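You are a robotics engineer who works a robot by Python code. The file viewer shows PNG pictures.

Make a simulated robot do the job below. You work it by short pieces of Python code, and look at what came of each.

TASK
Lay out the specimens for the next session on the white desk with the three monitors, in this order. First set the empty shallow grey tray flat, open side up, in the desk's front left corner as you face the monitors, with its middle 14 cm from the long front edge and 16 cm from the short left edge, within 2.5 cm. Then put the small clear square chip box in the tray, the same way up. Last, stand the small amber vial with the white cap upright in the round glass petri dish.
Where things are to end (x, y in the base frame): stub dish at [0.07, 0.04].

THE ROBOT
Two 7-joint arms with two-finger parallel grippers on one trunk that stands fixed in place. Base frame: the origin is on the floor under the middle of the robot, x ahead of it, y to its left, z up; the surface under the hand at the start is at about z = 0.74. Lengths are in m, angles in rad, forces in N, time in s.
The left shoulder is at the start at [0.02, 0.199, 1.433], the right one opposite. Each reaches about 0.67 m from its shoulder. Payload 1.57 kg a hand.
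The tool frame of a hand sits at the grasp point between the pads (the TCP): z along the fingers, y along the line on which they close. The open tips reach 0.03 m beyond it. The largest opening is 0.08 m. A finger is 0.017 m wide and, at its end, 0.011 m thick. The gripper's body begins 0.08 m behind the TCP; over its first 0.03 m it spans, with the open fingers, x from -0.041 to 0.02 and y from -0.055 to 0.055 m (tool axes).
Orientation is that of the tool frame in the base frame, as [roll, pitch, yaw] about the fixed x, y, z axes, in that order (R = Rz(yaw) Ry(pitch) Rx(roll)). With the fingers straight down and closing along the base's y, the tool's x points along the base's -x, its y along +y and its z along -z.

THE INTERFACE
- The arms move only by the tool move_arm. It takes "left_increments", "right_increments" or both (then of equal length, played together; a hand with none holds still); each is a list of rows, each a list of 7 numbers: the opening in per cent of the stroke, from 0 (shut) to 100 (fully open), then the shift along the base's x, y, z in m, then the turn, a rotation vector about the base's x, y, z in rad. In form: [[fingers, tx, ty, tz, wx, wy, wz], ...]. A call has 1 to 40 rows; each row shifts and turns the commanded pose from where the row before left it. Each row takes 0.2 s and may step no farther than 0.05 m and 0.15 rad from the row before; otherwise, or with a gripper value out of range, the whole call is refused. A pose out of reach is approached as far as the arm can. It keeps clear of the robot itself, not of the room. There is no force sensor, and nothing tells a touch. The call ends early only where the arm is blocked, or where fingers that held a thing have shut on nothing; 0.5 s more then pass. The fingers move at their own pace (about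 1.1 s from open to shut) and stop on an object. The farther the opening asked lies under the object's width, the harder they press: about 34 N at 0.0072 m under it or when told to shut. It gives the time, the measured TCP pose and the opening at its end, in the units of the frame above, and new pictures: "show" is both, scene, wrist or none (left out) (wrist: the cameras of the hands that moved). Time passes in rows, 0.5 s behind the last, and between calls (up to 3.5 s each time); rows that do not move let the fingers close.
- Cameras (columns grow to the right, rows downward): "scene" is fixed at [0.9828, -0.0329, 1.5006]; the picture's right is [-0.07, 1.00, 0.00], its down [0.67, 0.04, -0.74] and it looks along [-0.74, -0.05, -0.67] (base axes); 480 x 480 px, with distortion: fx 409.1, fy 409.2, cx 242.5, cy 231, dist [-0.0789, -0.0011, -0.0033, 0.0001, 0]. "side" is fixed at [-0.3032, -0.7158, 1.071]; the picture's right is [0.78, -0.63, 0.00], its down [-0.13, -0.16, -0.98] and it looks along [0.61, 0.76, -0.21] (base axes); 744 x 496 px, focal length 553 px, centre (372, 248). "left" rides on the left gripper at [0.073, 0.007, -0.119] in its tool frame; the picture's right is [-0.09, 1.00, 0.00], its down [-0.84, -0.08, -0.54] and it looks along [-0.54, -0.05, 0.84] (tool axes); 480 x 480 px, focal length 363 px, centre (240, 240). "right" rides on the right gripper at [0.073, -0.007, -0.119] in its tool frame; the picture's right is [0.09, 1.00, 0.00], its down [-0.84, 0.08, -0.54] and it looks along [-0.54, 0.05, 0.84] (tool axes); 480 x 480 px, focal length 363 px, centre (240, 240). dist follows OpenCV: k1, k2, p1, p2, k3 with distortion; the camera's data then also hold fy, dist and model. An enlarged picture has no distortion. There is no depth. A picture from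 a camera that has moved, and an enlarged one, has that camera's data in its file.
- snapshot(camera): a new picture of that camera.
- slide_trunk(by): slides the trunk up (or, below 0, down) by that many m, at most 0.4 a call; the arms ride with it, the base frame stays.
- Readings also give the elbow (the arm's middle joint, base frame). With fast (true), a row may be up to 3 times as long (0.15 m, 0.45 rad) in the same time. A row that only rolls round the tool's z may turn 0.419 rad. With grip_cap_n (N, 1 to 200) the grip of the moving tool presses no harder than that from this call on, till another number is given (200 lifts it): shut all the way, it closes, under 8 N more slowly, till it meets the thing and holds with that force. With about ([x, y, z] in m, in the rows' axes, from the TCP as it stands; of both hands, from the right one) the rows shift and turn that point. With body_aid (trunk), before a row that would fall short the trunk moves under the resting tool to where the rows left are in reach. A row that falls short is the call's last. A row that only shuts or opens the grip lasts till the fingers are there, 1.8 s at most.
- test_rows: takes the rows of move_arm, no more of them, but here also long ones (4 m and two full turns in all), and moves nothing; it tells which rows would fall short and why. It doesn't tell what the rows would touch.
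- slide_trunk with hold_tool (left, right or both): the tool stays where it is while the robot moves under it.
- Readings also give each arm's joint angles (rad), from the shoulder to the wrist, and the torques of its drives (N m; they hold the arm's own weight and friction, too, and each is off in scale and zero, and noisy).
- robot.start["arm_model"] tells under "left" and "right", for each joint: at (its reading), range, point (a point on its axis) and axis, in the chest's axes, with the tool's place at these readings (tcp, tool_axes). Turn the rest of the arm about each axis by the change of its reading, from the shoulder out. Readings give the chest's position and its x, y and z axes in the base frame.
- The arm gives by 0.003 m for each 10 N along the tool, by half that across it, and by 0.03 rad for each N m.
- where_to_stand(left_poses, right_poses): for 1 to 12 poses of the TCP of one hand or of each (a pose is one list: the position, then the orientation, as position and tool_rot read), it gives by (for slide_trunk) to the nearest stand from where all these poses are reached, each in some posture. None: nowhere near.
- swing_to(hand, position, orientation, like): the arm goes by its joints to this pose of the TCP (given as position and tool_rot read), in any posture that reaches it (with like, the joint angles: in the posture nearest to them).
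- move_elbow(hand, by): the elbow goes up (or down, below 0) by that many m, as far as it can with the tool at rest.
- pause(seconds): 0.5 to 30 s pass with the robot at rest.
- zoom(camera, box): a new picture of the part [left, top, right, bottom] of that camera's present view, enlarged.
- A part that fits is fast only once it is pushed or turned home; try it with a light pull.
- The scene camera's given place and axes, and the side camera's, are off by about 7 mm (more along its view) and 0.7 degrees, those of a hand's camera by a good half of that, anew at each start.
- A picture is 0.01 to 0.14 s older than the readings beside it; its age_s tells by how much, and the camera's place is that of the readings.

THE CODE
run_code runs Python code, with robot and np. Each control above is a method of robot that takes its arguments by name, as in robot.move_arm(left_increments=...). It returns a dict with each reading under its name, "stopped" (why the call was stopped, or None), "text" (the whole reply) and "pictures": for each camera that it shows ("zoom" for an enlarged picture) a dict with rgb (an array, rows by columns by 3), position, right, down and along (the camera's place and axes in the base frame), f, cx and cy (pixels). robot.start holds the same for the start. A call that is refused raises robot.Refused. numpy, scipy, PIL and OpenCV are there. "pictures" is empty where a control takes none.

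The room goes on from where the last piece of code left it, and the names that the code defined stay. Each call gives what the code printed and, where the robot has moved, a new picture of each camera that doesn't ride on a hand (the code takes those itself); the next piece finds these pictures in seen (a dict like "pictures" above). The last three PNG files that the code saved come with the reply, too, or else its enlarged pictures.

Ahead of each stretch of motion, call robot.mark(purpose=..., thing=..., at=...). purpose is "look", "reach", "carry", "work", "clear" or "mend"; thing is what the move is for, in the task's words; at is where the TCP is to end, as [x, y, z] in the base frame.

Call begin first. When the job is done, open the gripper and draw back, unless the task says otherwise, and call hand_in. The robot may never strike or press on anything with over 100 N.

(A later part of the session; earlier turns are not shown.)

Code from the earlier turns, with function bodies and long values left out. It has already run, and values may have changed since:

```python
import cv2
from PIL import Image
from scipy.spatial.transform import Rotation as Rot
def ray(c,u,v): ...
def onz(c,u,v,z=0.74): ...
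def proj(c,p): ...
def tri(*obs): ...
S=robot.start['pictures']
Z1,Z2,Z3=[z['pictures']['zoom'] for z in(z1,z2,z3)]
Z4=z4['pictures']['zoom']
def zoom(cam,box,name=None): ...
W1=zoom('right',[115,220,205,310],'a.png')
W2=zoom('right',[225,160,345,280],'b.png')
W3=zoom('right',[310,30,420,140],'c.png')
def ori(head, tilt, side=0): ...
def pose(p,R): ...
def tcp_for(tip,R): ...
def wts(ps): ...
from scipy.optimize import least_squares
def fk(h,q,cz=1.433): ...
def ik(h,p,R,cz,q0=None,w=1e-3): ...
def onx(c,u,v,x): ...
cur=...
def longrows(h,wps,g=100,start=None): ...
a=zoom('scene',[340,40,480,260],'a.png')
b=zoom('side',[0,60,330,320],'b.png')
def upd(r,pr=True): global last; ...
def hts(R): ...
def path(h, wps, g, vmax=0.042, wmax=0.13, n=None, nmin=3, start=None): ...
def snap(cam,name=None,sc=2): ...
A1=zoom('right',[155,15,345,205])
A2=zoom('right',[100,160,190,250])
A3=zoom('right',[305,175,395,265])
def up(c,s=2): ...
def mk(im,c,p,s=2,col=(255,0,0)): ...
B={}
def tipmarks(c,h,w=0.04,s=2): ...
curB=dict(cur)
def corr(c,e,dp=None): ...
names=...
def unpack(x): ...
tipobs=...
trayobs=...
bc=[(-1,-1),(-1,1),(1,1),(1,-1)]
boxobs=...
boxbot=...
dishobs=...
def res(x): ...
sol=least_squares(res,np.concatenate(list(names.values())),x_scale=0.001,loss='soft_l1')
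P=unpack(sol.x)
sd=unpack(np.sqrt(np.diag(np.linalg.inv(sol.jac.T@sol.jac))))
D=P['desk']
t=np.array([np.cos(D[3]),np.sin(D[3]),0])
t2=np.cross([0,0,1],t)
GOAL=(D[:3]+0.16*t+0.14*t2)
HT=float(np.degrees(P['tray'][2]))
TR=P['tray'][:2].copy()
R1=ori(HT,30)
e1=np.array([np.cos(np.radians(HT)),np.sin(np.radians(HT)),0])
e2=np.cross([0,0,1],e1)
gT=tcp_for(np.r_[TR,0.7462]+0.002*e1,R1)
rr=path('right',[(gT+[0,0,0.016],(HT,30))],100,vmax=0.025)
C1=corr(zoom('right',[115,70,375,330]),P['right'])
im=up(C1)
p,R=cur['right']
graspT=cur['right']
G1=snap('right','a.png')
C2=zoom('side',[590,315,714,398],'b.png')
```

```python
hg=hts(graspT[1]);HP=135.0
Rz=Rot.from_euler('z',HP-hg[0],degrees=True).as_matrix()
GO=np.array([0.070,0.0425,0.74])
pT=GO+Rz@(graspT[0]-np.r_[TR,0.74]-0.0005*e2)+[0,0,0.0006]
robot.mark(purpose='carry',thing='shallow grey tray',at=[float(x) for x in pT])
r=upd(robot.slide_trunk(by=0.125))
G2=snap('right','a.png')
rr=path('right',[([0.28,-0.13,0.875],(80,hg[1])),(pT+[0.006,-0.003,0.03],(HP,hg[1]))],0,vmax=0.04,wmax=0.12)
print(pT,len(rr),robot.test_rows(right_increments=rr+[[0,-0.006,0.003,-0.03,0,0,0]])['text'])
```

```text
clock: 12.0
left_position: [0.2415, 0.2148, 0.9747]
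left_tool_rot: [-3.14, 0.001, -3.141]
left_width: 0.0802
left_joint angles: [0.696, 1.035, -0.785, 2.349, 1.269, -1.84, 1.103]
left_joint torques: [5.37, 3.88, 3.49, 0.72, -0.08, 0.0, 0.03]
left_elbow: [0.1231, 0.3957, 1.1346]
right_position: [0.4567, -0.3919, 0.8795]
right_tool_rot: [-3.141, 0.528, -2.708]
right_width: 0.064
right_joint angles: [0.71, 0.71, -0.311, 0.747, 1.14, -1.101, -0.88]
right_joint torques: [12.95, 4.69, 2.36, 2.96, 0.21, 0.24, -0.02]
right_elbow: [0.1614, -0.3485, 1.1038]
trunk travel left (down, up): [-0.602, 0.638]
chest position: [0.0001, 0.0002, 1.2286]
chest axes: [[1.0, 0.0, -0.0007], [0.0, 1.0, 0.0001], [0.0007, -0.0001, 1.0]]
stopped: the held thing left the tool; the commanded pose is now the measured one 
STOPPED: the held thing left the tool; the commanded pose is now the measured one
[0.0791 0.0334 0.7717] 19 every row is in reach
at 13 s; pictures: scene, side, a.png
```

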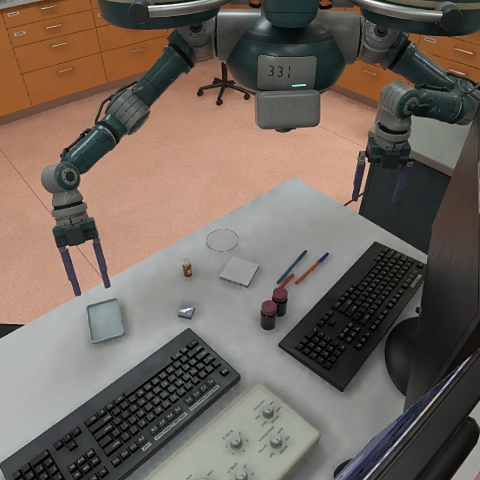

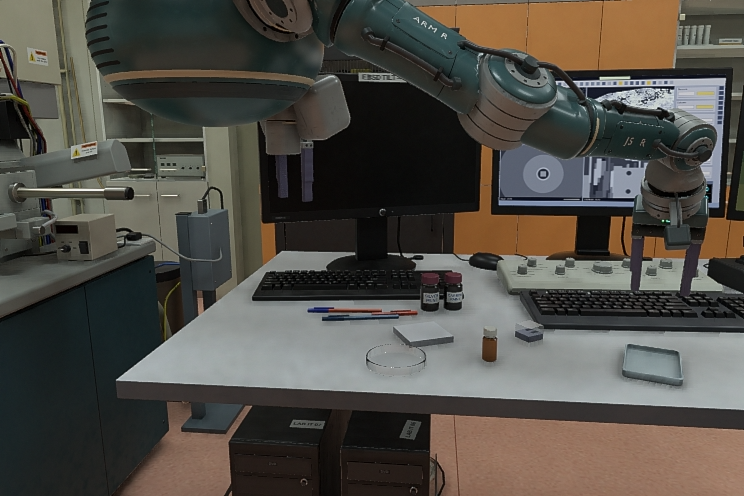

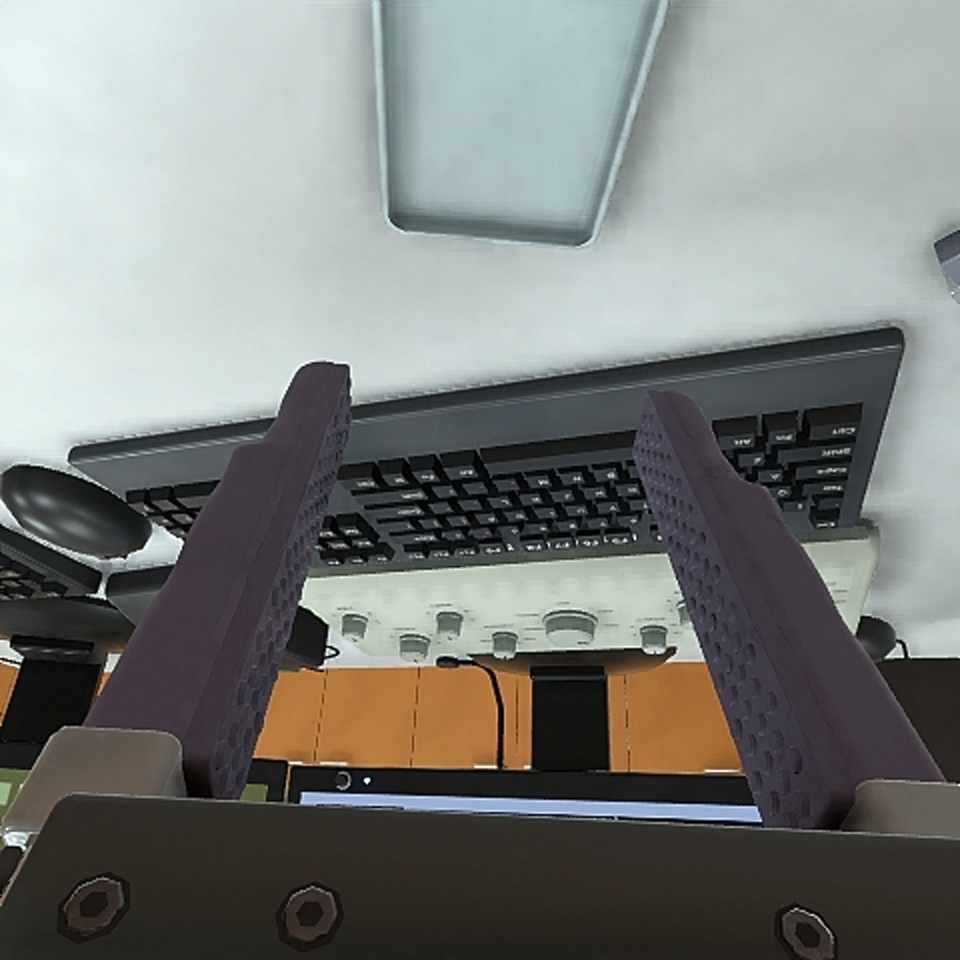

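```python
D1=corr(zoom('scene',[60,270,160,370]),P['scene']);D2=corr(zoom('side',[590,315,714,398]),P['side'])
Image.fromarray(np.hstack([up(Z2),up(D1)])).save('a.png')
Image.fromarray(np.vstack([Z4['rgb'],C2['rgb'],D2['rgb']])).save('b.png')
s=robot.snapshot(camera='right');print(s['text'])
D3=corr(zoom('right',[150,0,380,230]),P['right']);Image.fromarray(up(D3)).save('c.png')
```

```text
taken
at 14 s; pictures: a.png, b.png, c.png
```

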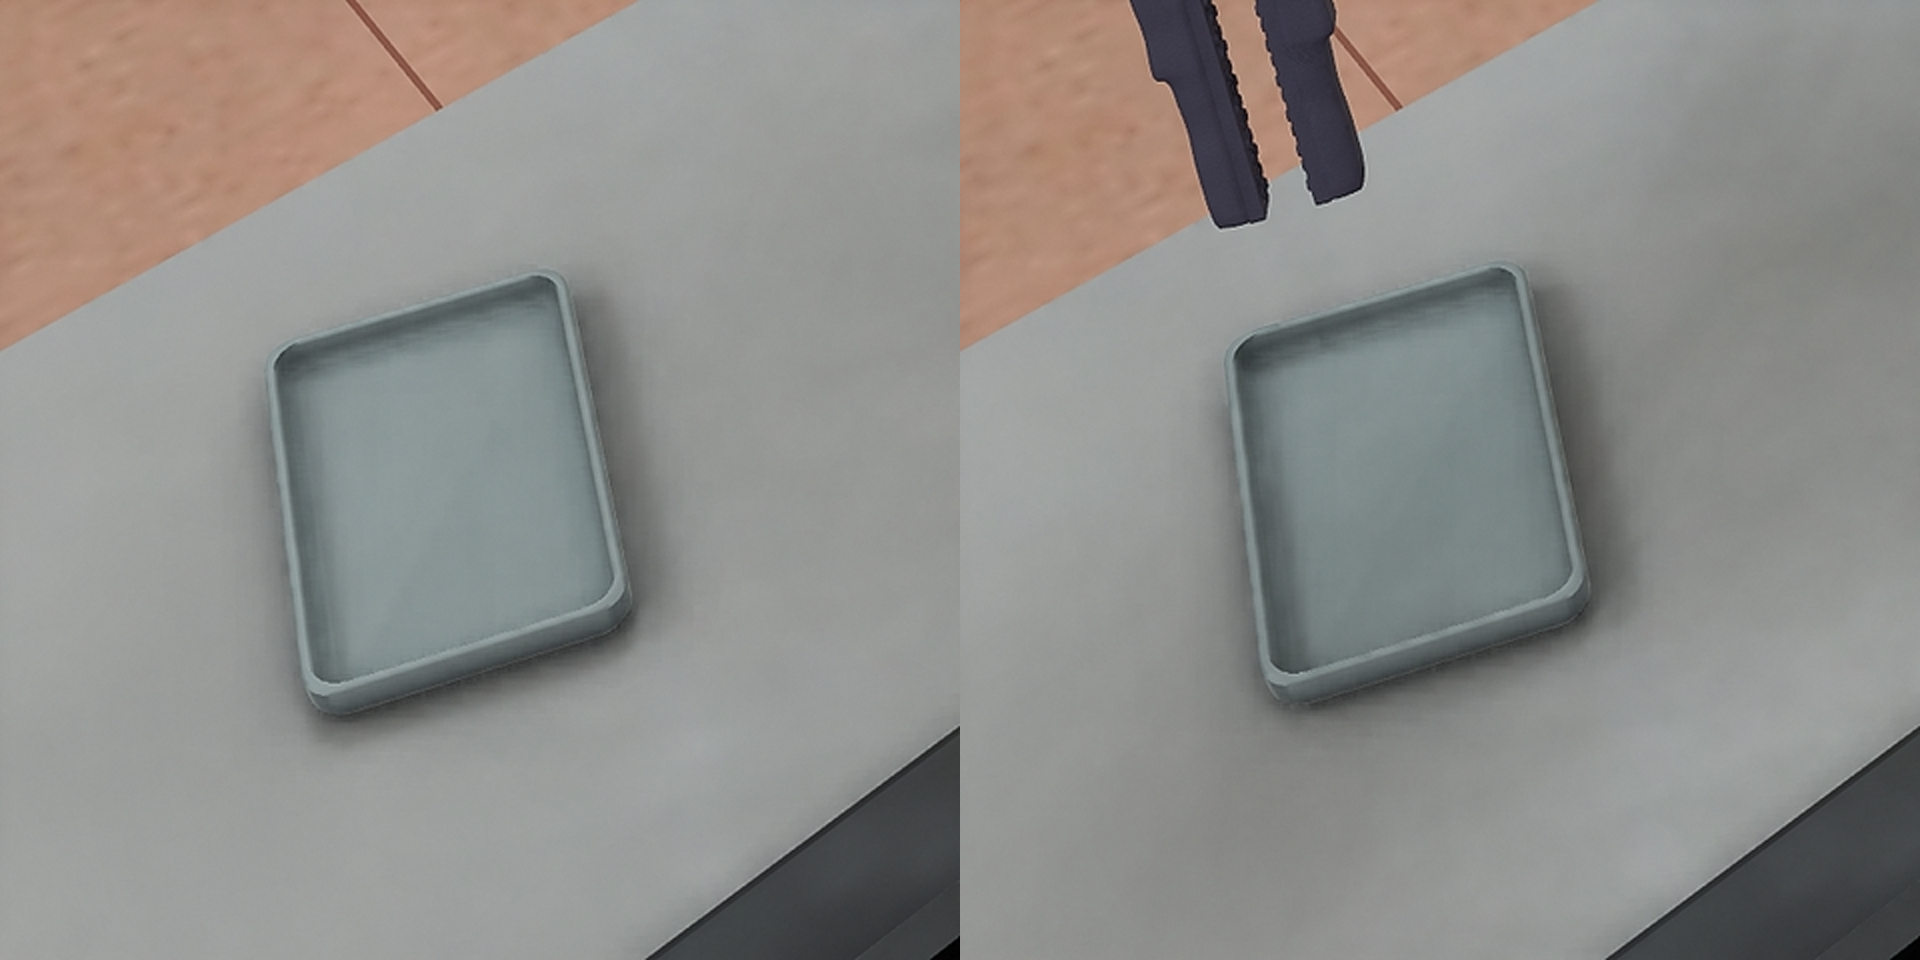

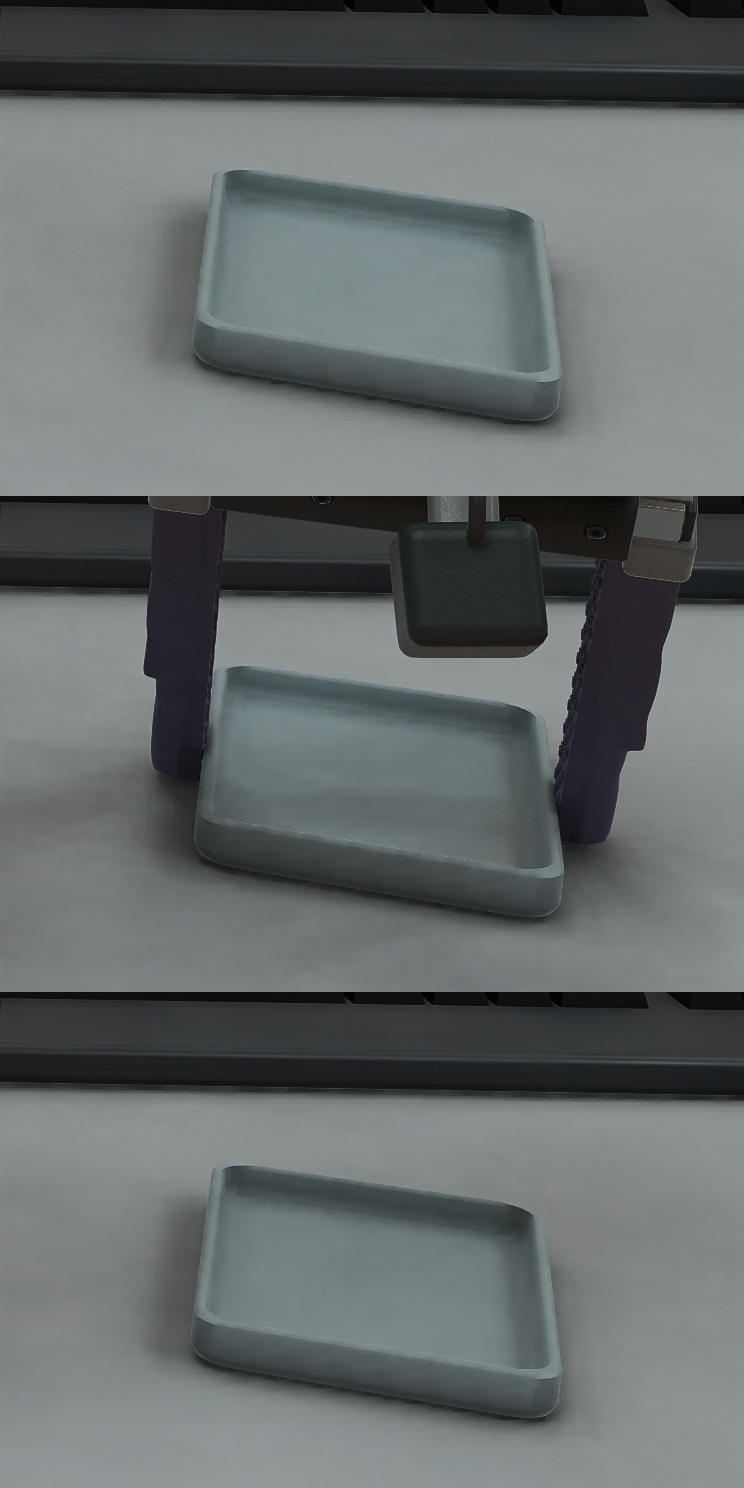

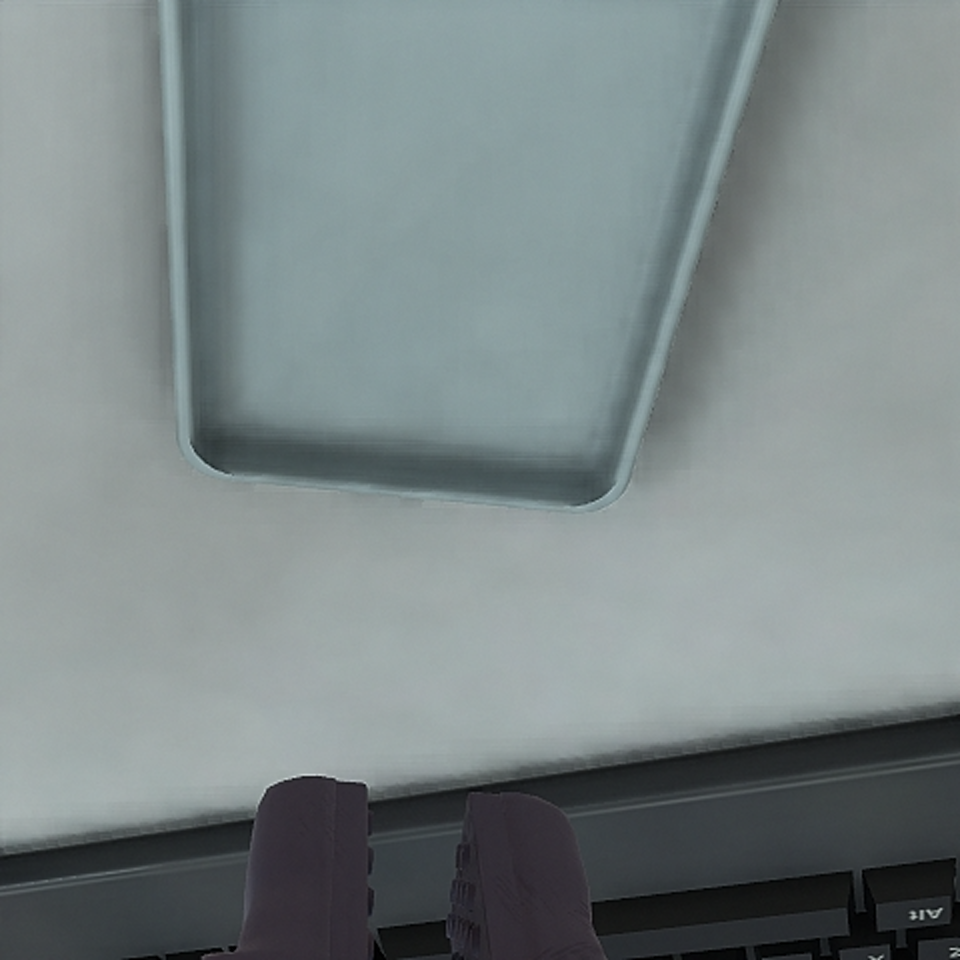

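```python
E1=zoom('side',[612,348,636,380]);E2=zoom('side',[664,360,696,392]);E3=zoom('right',[190,160,310,280])
Image.fromarray(np.hstack([E1['rgb'],E2['rgb']])).save('a.png');Image.fromarray(up(E3)).save('b.png')
print(E3['position'],D3['position'],G2['position'],G2['age_s'],seen['scene']['age_s'])
Image.fromarray(cv2.resize(G1['rgb'][80:280,110:400],None,fx=5,fy=5,interpolation=cv2.INTER_CUBIC)).save('c.png')
for uv in[(160,10),(177,435),(777,3),(632,478),(235,479),(570,512)]:
    print(uv,(onz(D3,uv[0]/2,uv[1]/2,0.7508)-np.r_[TR,0.74])@np.array([e1,e2]).T)
```

```text
[ 0.3483 -0.4508  0.9472] [ 0.3503 -0.4544  0.9444] [ 0.349  -0.4498  0.9471] 0.073 0.082
(160, 10) [-0.0227 -0.0379]
(177, 435) [ 0.0448 -0.0379]
(777, 3) [-0.032   0.0371]
(632, 478) [0.0442 0.0375]
(235, 479) [ 0.0531 -0.0284]
(570, 512) [0.053  0.0288]
at 14 s; pictures: a.png, b.png, c.png
```

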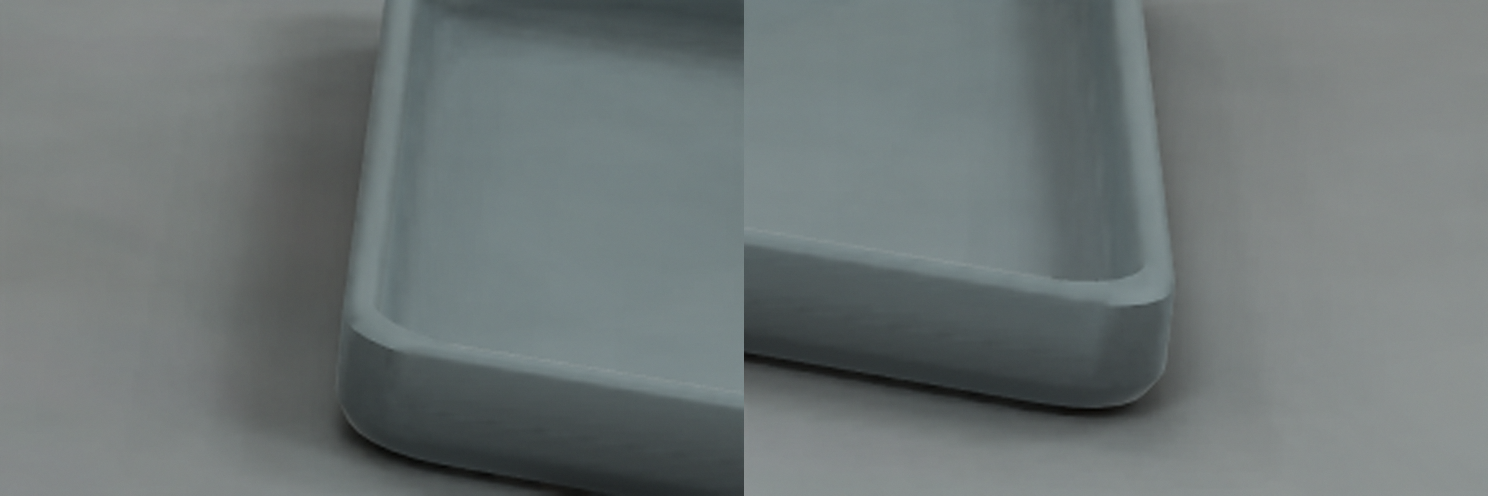

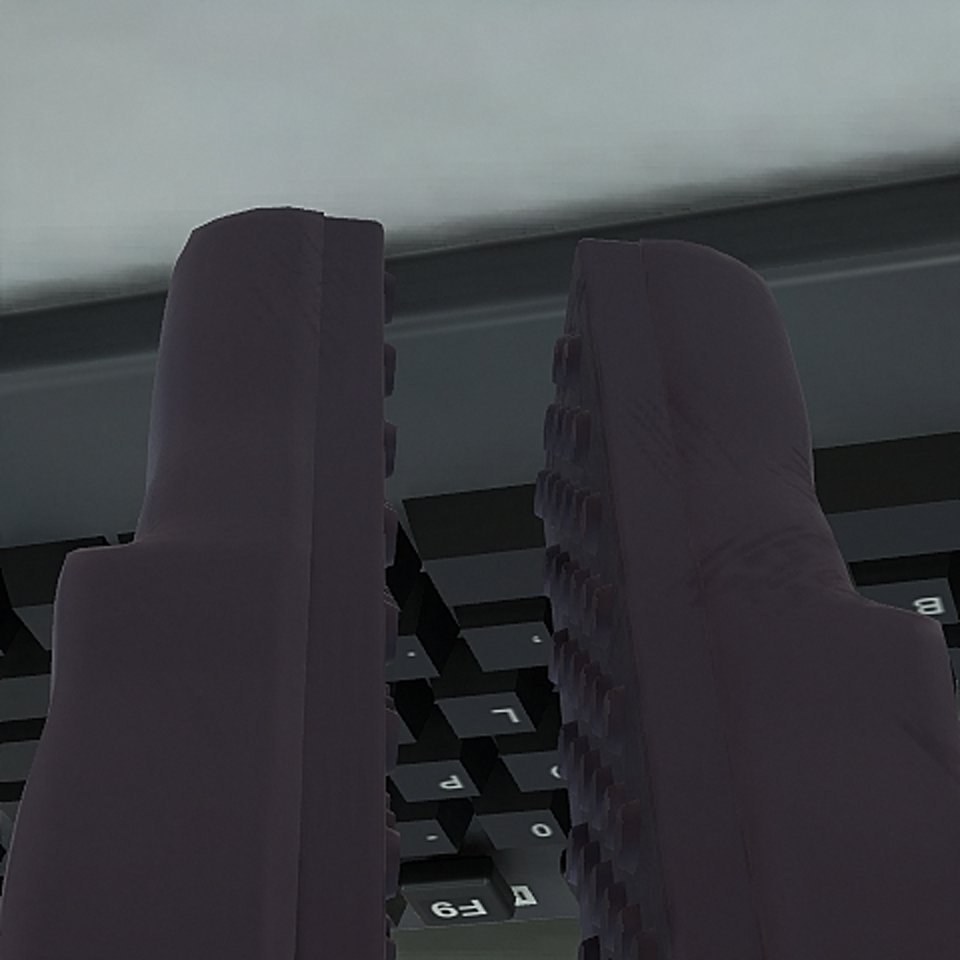

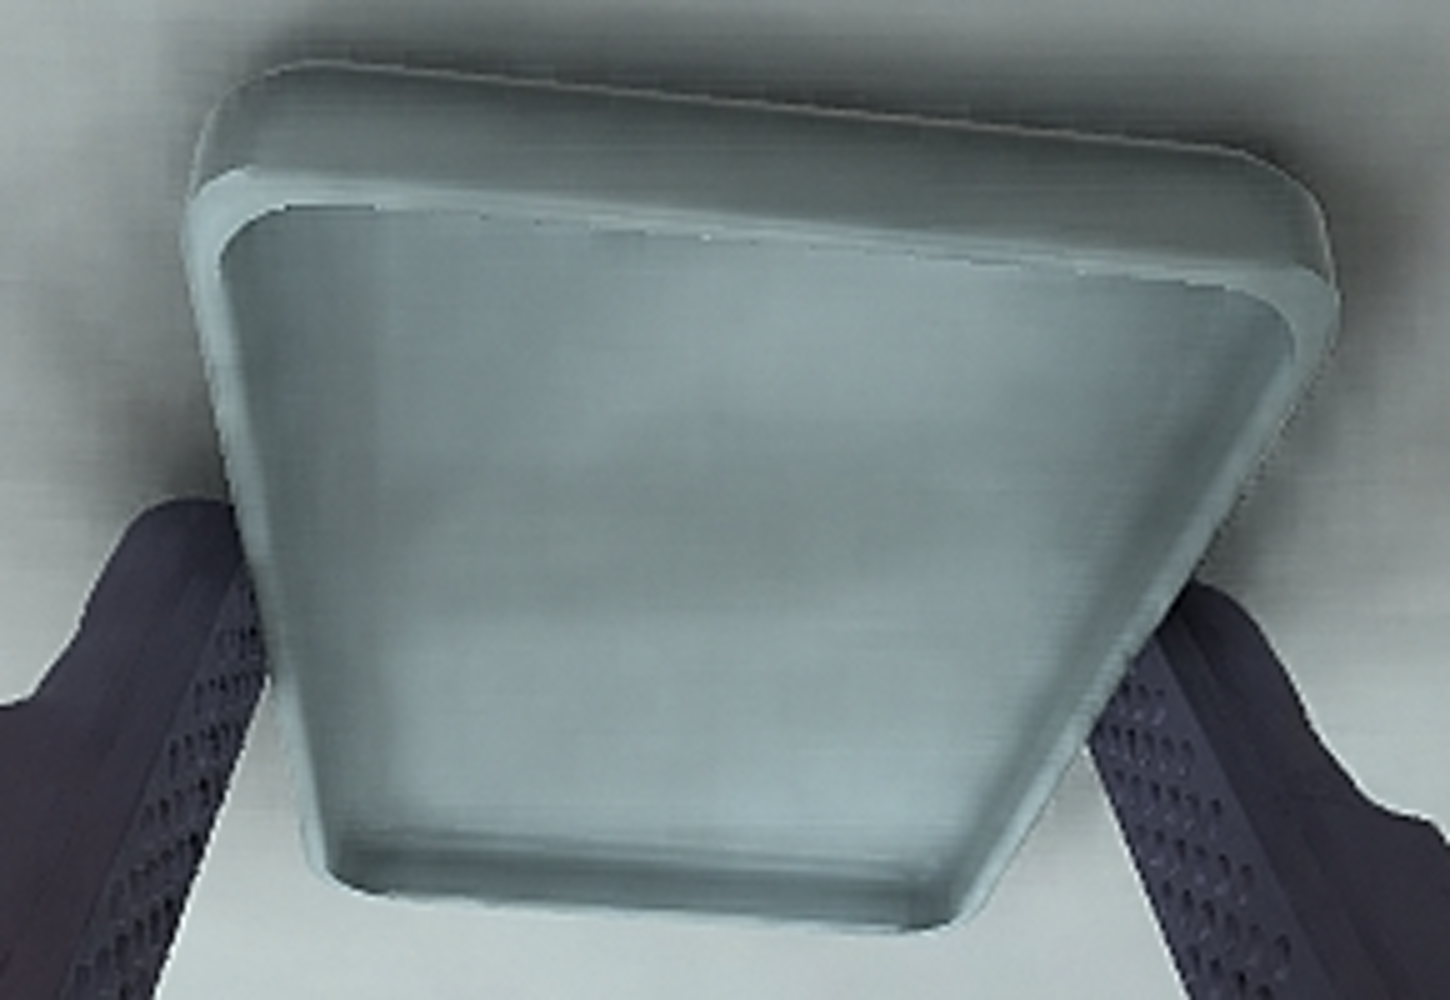

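```python
sc=corr(S['scene'],P['scene']);sdc=corr(S['side'],P['side'])
c,e=tri((sc,166,50),(sdc,424,3));print('rotor R',c,e)
print('radius',np.linalg.norm(onz(sc,107,52,c[2])-onz(sc,226,52,c[2]))/2)
cl=onz(sc,414,56,c[2]);print('rotor L',cl,np.linalg.norm(onz(sc,352,56,c[2])-onz(sc,476,56,c[2]))/2)
m0=np.array([0.2546,0.3687]);n=np.array([0.343,0.939]);print('dist to monitor face',(m0-cl[:2])@n,(m0-c[:2]*[1,-1])@n)
print('monitor top',tri((corr(a,P['scene']),431,133),(corr(b,P['side']),488,22)))
print('kbd1',[onz(sc,*uv,0.757) for uv in[(375,241),(278,343),(342,391),(427,262)]])
```

```text
rotor R [ 0.1329 -0.2518  1.2206] [0.0115, 0.0115]
radius 0.1304073605779706
rotor L [0.1001 0.2699 1.2206] 0.1385809537434697
dist to monitor face 0.14572428794695175 0.15154244666902905
monitor top (array([0.25  , 0.3663, 1.1953]), [0.0007, 0.0007])
kbd1 [array([0.1765, 0.2662, 0.757 ]), array([0.508 , 0.0053, 0.757 ]), array([0.6108, 0.1302, 0.757 ]), array([0.2493, 0.3882, 0.757 ])]
at 14 s; pictures: none, as the robot has not moved
```

```python
TR=TR+(-0.002*e1-0.0001*e2)[:2]
TT=19;R1=ori(HT,TT)
gT=tcp_for(np.r_[TR,0.7438]+0.001*e1,R1)
robot.mark(purpose='mend',thing='shallow grey tray',at=[float(x) for x in gT])
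r=upd(robot.slide_trunk(by=-0.135,hold_tool='right'))
rr=path('right',[(gT+[0,0,0.016],(HT,TT))],100,n=7)
tt=robot.test_rows(right_increments=rr+[[100,0,0,-0.016,0,0,0]])['text'];print(tt)
if r['stopped'] is None and tt.startswith('every'):
    r=upd(robot.move_arm(right_increments=rr,grip_cap_n=200))
    print('err',cur['right'][0]-gT,(cur['right'][0]+0.03*cur['right'][1][:,2]-np.r_[TR,0.74])@np.array([e1,e2,[0,0,1]]).T,hts(cur['right'][1]))
    C1=corr(zoom('right',[115,70,375,330]),P['right'])
    im=up(C1);p,R=cur['right']
    for i in(-1,-.5,0,.5,1):
        for j in(-1,1): mk(im,C1,np.r_[TR,P['tray'][5]]+i*P['tray'][3]/2*e1+j*P['tray'][4]/2*e2)
    for j in(-1,1):
        q=p+R@[0.0083,j*0.04,0.03];mk(im,C1,q,col=(0,255,0));q[2]=0.751;mk(im,C1,q,col=(255,255,0))
    Image.fromarray(im).save('a.png')
    C2=zoom('side',[590,315,714,398],'b.png')
```

```text
clock: 16.9
left_position: [0.2424, 0.2149, 0.8424]
left_tool_rot: [-3.141, 0.001, -3.141]
left_width: 0.0802
left_joint angles: [0.705, 1.035, -0.78, 2.351, 1.279, -1.847, 1.107]
left_joint torques: [4.9, 3.75, 3.11, 0.95, -0.05, 0.09, -0.04]
left_elbow: [0.1237, 0.3971, 0.9999]
right_position: [0.458, -0.3922, 0.8819]
right_tool_rot: [3.141, 0.529, -2.705]
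right_width: 0.0
right_joint angles: [0.846, 0.887, -0.293, 1.129, 1.148, -1.47, -0.576]
right_joint torques: [10.88, 4.05, 3.27, 2.69, 0.2, 0.34, -0.02]
right_elbow: [0.1542, -0.3806, 1.0043]
trunk travel left (down, up): [-0.467, 0.773]
chest position: [0.0006, 0.0007, 1.091]
chest axes: [[1.0, 0.0, 0.0], [0.0, 1.0, 0.0], [0.0, 0.0, 1.0]] 
STOPPED: None
every row is in reach
clock: 18.6
left_position: [0.2425, 0.215, 0.8419]
left_tool_rot: [-3.141, 0.001, -3.141]
left_width: 0.0802
left_joint angles: [0.703, 1.035, -0.782, 2.351, 1.278, -1.847, 1.107]
left_joint torques: [5.42, 3.34, 3.42, 0.81, 0.08, -0.01, -0.03]
left_elbow: [0.1232, 0.3942, 0.9956]
right_position: [0.4603, -0.3892, 0.7879]
right_tool_rot: [-3.141, 0.329, -2.708]
right_width: 0.0794
right_joint angles: [0.941, 0.693, -0.454, 0.724, 0.977, -1.349, -0.712]
right_joint torques: [13.18, 3.49, 2.22, 3.54, 0.1, 0.1, 0.06]
right_elbow: [0.1895, -0.3422, 0.9961]
right joints allow a turn about the tool's z of: [3.84, -2.269]
trunk travel left (down, up): [-0.467, 0.773]
chest position: [0.0007, 0.0008, 1.0911]
chest axes: [[1.0, 0.0, 0.0002], [0.0, 1.0, 0.0001], [-0.0002, -0.0001, 1.0]] 
STOPPED: None
err [0.0001 0.0017 0.0157] [0.0017 0.0015 0.0195] [24.843  18.8503 -0.034 ]
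at 19 s; pictures: scene, side, a.png, b.png
```

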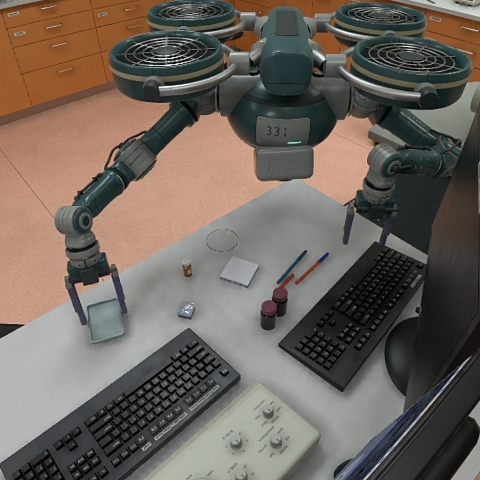

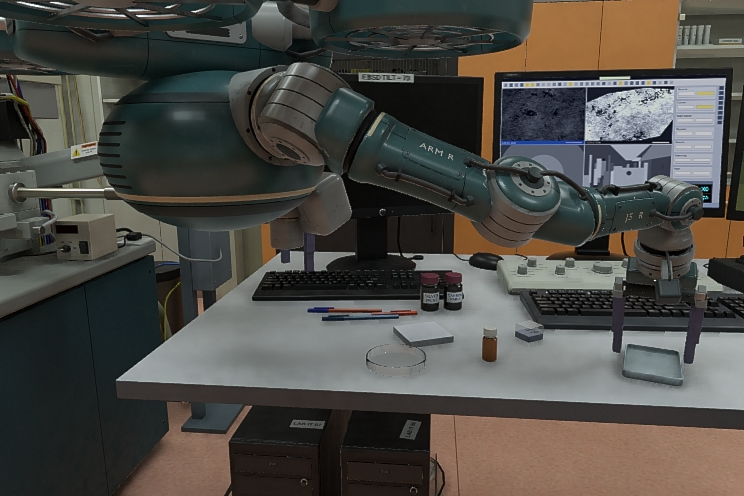

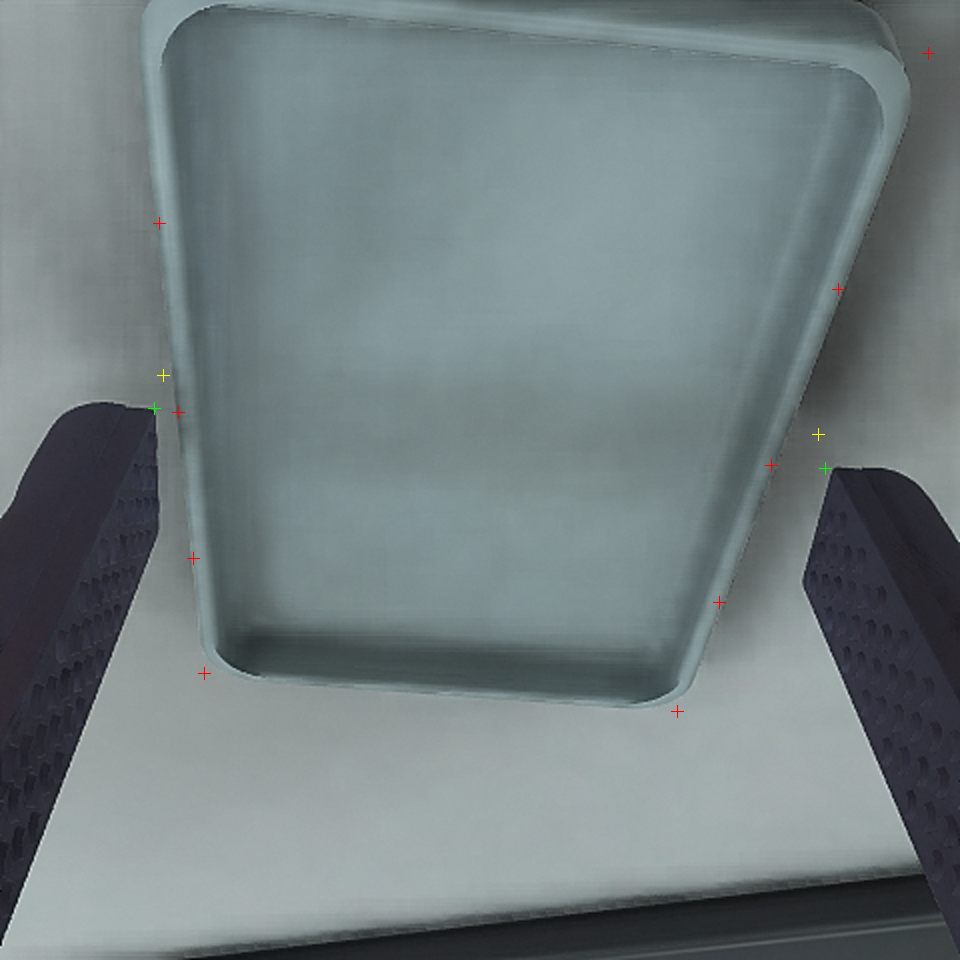

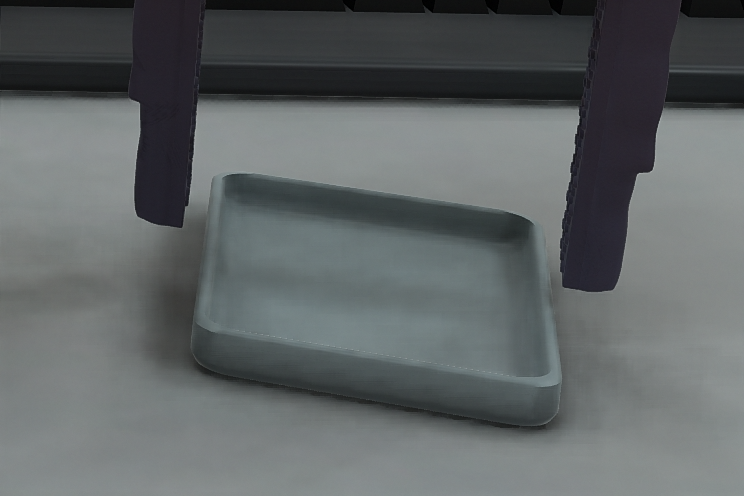

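```python
d=-0.0014*e2
r=upd(robot.move_arm(right_increments=[[100,d[0],d[1],-0.004,0,0,0],[100,0,0,-0.008,0,0,0],[100,0,0,-0.0038,0,0,0],[0,0,0,0,0,0,0]]))
graspT=cur['right']
print((cur['right'][0]+0.03*cur['right'][1][:,2]-np.r_[TR,0.74])@np.array([e1,e2,[0,0,1]]).T,hts(cur['right'][1]))
G1=zoom('right',[115,60,385,330]);Image.fromarray(up(G1)).save('a.png')
C2=zoom('side',[600,325,704,394]);Image.fromarray(up(C2)).save('b.png')
```

```text
clock: 20.6
left_position: [0.2418, 0.2144, 0.8418]
left_tool_rot: [-3.141, 0.001, -3.141]
left_width: 0.0802
left_joint angles: [0.703, 1.035, -0.782, 2.351, 1.278, -1.847, 1.107]
left_joint torques: [5.34, 3.41, 3.15, 0.67, 0.06, 0.01, 0.02]
left_elbow: [0.1232, 0.3942, 0.9956]
right_position: [0.4609, -0.3916, 0.77]
right_tool_rot: [3.141, 0.328, -2.706]
right_width: 0.074
right_joint angles: [0.963, 0.656, -0.457, 0.599, 0.972, -1.29, -0.784]
right_joint torques: [13.48, 3.05, 1.97, 3.39, 0.15, 0.13, 0.01]
right_elbow: [0.1943, -0.3354, 0.9991]
right joints allow a turn about the tool's z of: [3.84, -2.269]
trunk travel left (down, up): [-0.467, 0.773]
chest position: [0.0006, 0.0007, 1.0911]
chest axes: [[1.0, 0.0, 0.0], [0.0, 1.0, 0.0], [0.0, 0.0, 1.0]] 
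STOPPED: None
[ 0.0012 -0.0009  0.0016] [24.9576 18.793   0.034 ]
at 21 s; pictures: scene, side, a.png, b.png
```

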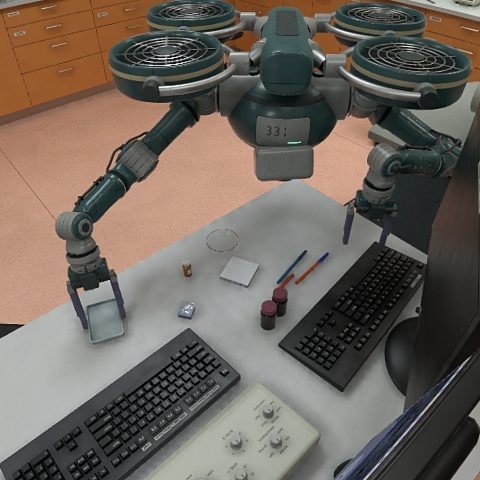

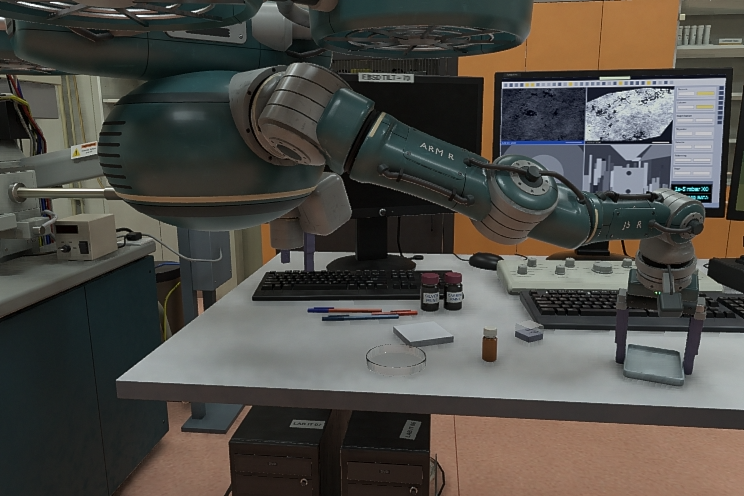

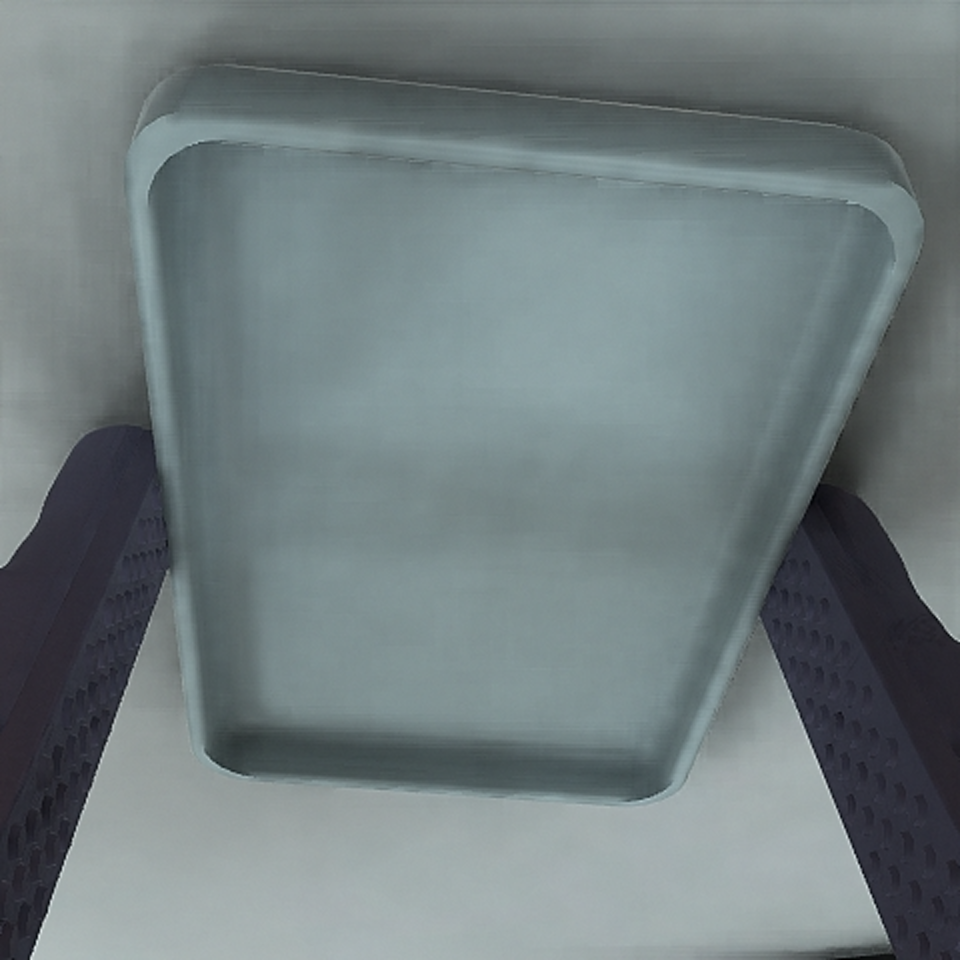

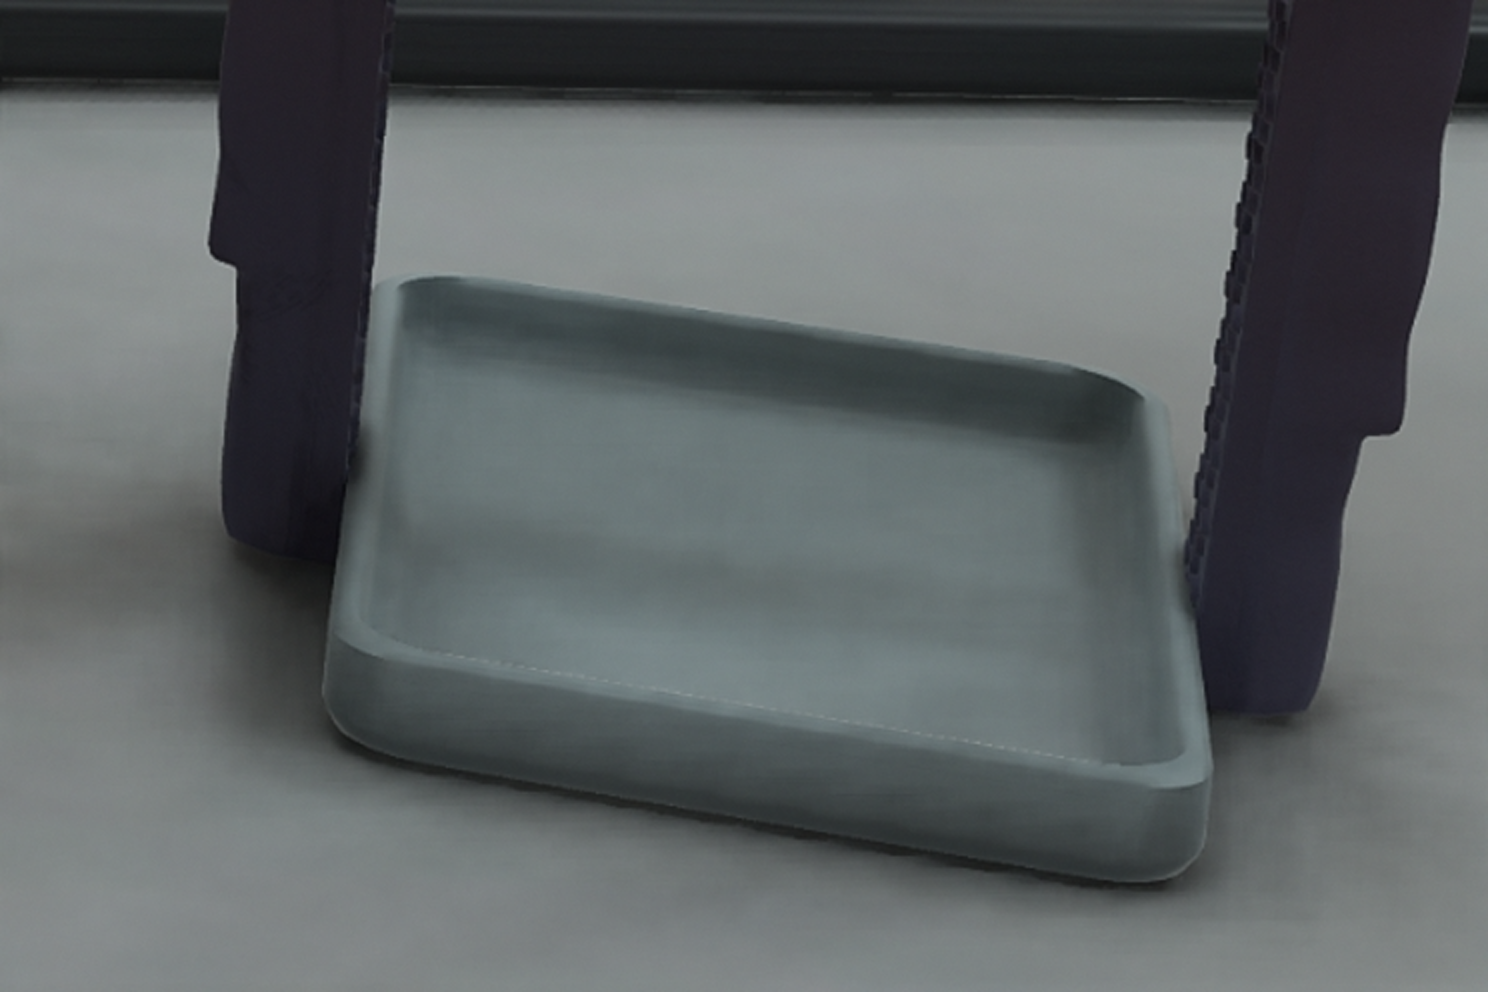

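```python
hg=hts(graspT[1]);Rz=Rot.from_euler('z',HP-hg[0],degrees=True).as_matrix()
pT=GO+Rz@(graspT[0]-np.r_[TR,0.74]+0.0009*e2)+[0,0,0.001]
robot.mark(purpose='carry',thing='shallow grey tray',at=[float(x) for x in pT])
r=upd(robot.move_arm(right_increments=[[0,0,0,0.004,0,0,0],[0,-0.002,0.001,0.008,0,0,0],[0,-0.003,0.002,0.006,0,0,0],[0,-0.001,0.001,0.002,0,0,0]]))
G2=zoom('right',[115,60,385,330])
def cmp(a,b,name='a.png'):
    im=up(b).copy();ed=cv2.Canny(cv2.GaussianBlur(cv2.cvtColor(up(a),cv2.COLOR_RGB2GRAY),(5,5),0),15,40);im[ed>0]=(255,0,0);Image.fromarray(im).save(name)
cmp(G1,G2)
C2=zoom('side',[590,305,714,388],'b.png')
```

```text
clock: 21.7
left_position: [0.2418, 0.2145, 0.8418]
left_tool_rot: [-3.141, 0.001, -3.141]
left_width: 0.0802
left_joint angles: [0.703, 1.035, -0.782, 2.351, 1.278, -1.847, 1.107]
left_joint torques: [5.27, 3.17, 3.45, 0.79, 0.05, -0.04, 0.03]
left_elbow: [0.1232, 0.3942, 0.9956]
right_position: [0.4539, -0.3877, 0.7916]
right_tool_rot: [3.141, 0.328, -2.706]
right_width: 0.074
right_joint angles: [0.901, 0.723, -0.436, 0.812, 0.986, -1.381, -0.674]
right_joint torques: [13.24, 3.59, 2.86, 2.88, 0.2, 0.11, -0.01]
right_elbow: [0.1816, -0.3501, 0.9945]
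right joints allow a turn about the tool's z of: [3.84, -2.269]
trunk travel left (down, up): [-0.467, 0.773]
chest position: [0.0006, 0.0007, 1.0911]
chest axes: [[1.0, 0.0, -0.0001], [0.0, 1.0, 0.0], [0.0001, 0.0, 1.0]] 
STOPPED: None
at 22 s; pictures: scene, side, a.png, b.png
```

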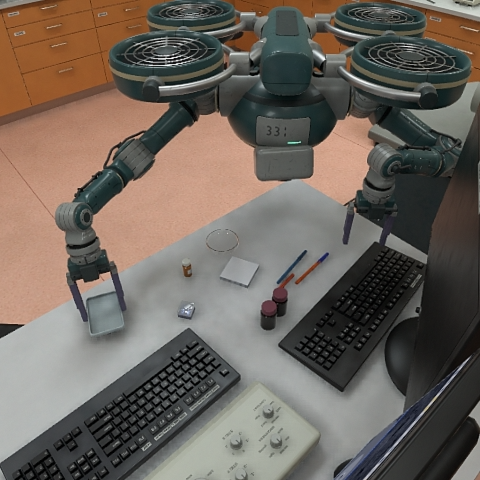

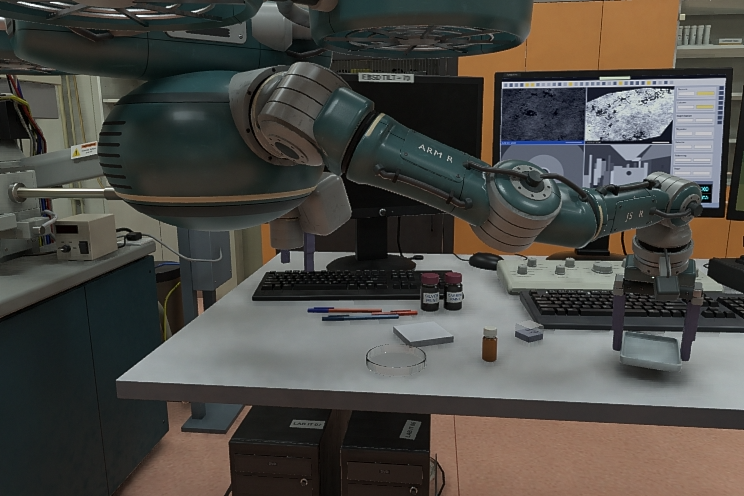

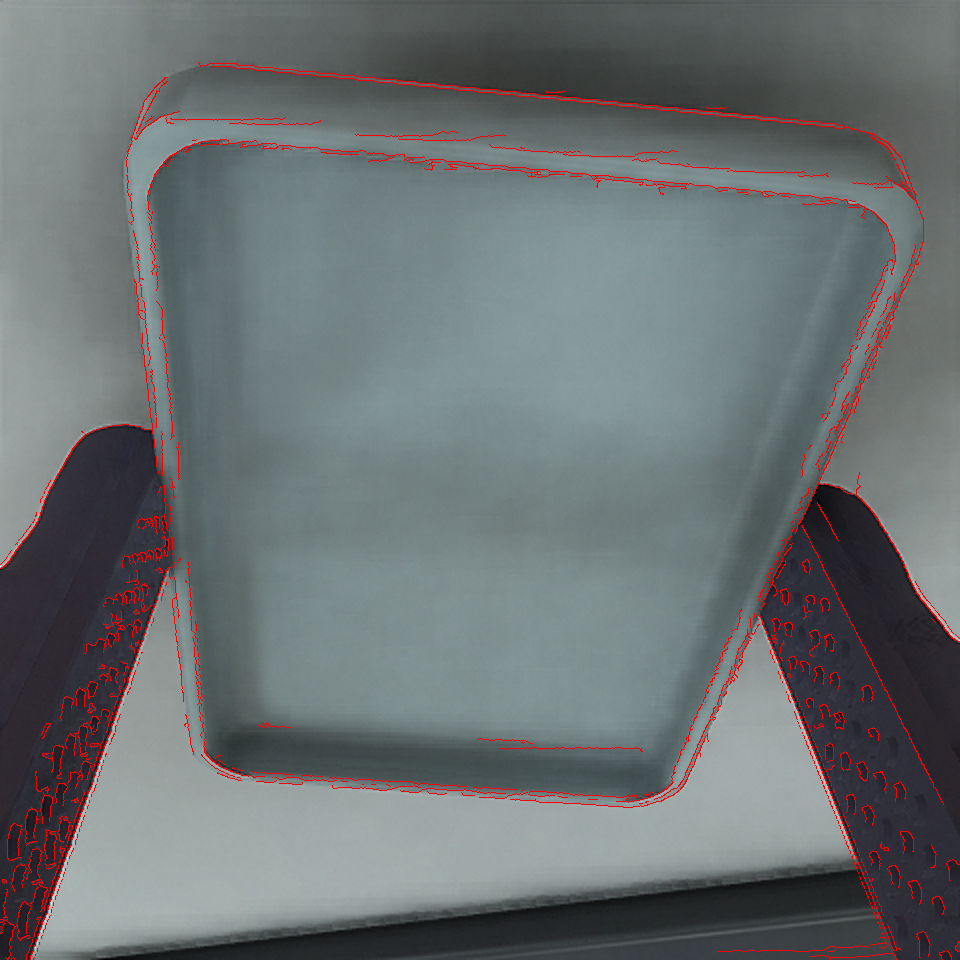

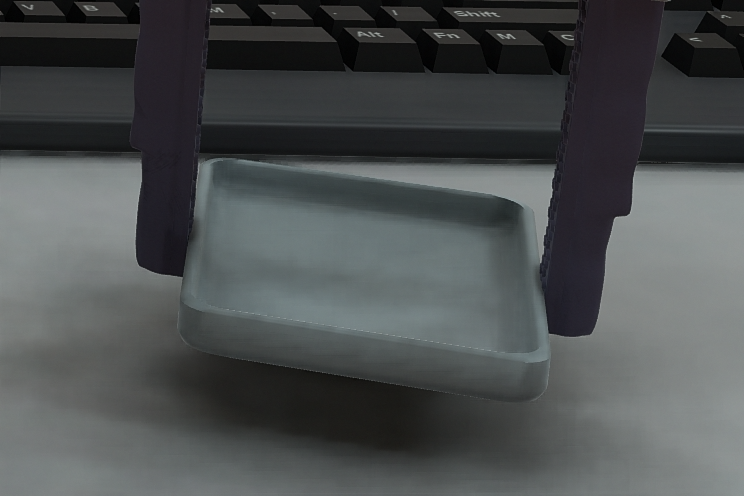

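```python
print('pad',[onz(corr(Z1,P['scene']),*uv,0.75)[:2] for uv in[(290,224),(397,258),(350,340),(239,303)]])
print('pens',[onz(sc,*uv,0.745)[:2] for uv in[(306,250),(277,283),(328,253),(296,283)]],'bottles',[onz(sc,*uv,0.81)[:2] for uv in[(268,306),(280,293)]])
for end in ([0.15,0.0],[0.17,-0.01],[0.19,-0.02],[0.21,-0.03]):
    rr=path('right',[([0.40,-0.31,0.845],(40,hg[1])),([0.29,-0.15,0.85],(90,hg[1])),(end+[0.815],(HP,hg[1]))],0,vmax=0.04,wmax=0.125)
    print(end,len(rr),robot.test_rows(right_increments=rr)['text'])
```

```text
pad [array([ 0.2485, -0.1138]), array([ 0.2751, -0.0426]), array([ 0.3455, -0.0688]), array([ 0.3194, -0.1398])]
pens [array([0.2088, 0.0797]), array([0.3291, 0.0029]), array([0.2171, 0.1374]), array([0.3265, 0.0496])] bottles [array([ 0.4516, -0.019 ]), array([0.4143, 0.0066])]
[0.15, 0.0] 19 right hand would fall short: row 16, 17, 18, 19 (row 16: the arm would meet the robot's body; short by 0.014 m and 0.052 rad; the last pose is in reach with the trunk moved by 0.15 m; with body_aid the robot looks for a place from which the rows are in reach)
[0.17, -0.01] 19 right hand would fall short: row 17, 18, 19 (row 17: the arm would meet the robot's body; short by 0.022 m and 0.087 rad; the last pose is in reach with the trunk moved by 0.1 m; with body_aid the robot looks for a place from which the rows are in reach)
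[0.19, -0.02] 19 right hand would fall short: row 19 (row 19: the arm would meet the robot's body; short by 0.004 m and 0.017 rad; another posture of the arm reaches the last pose; with body_aid the robot looks for a place from which the rows are in reach)
[0.21, -0.03] 19 every row is in reach
at 22 s; pictures: scene, side
```

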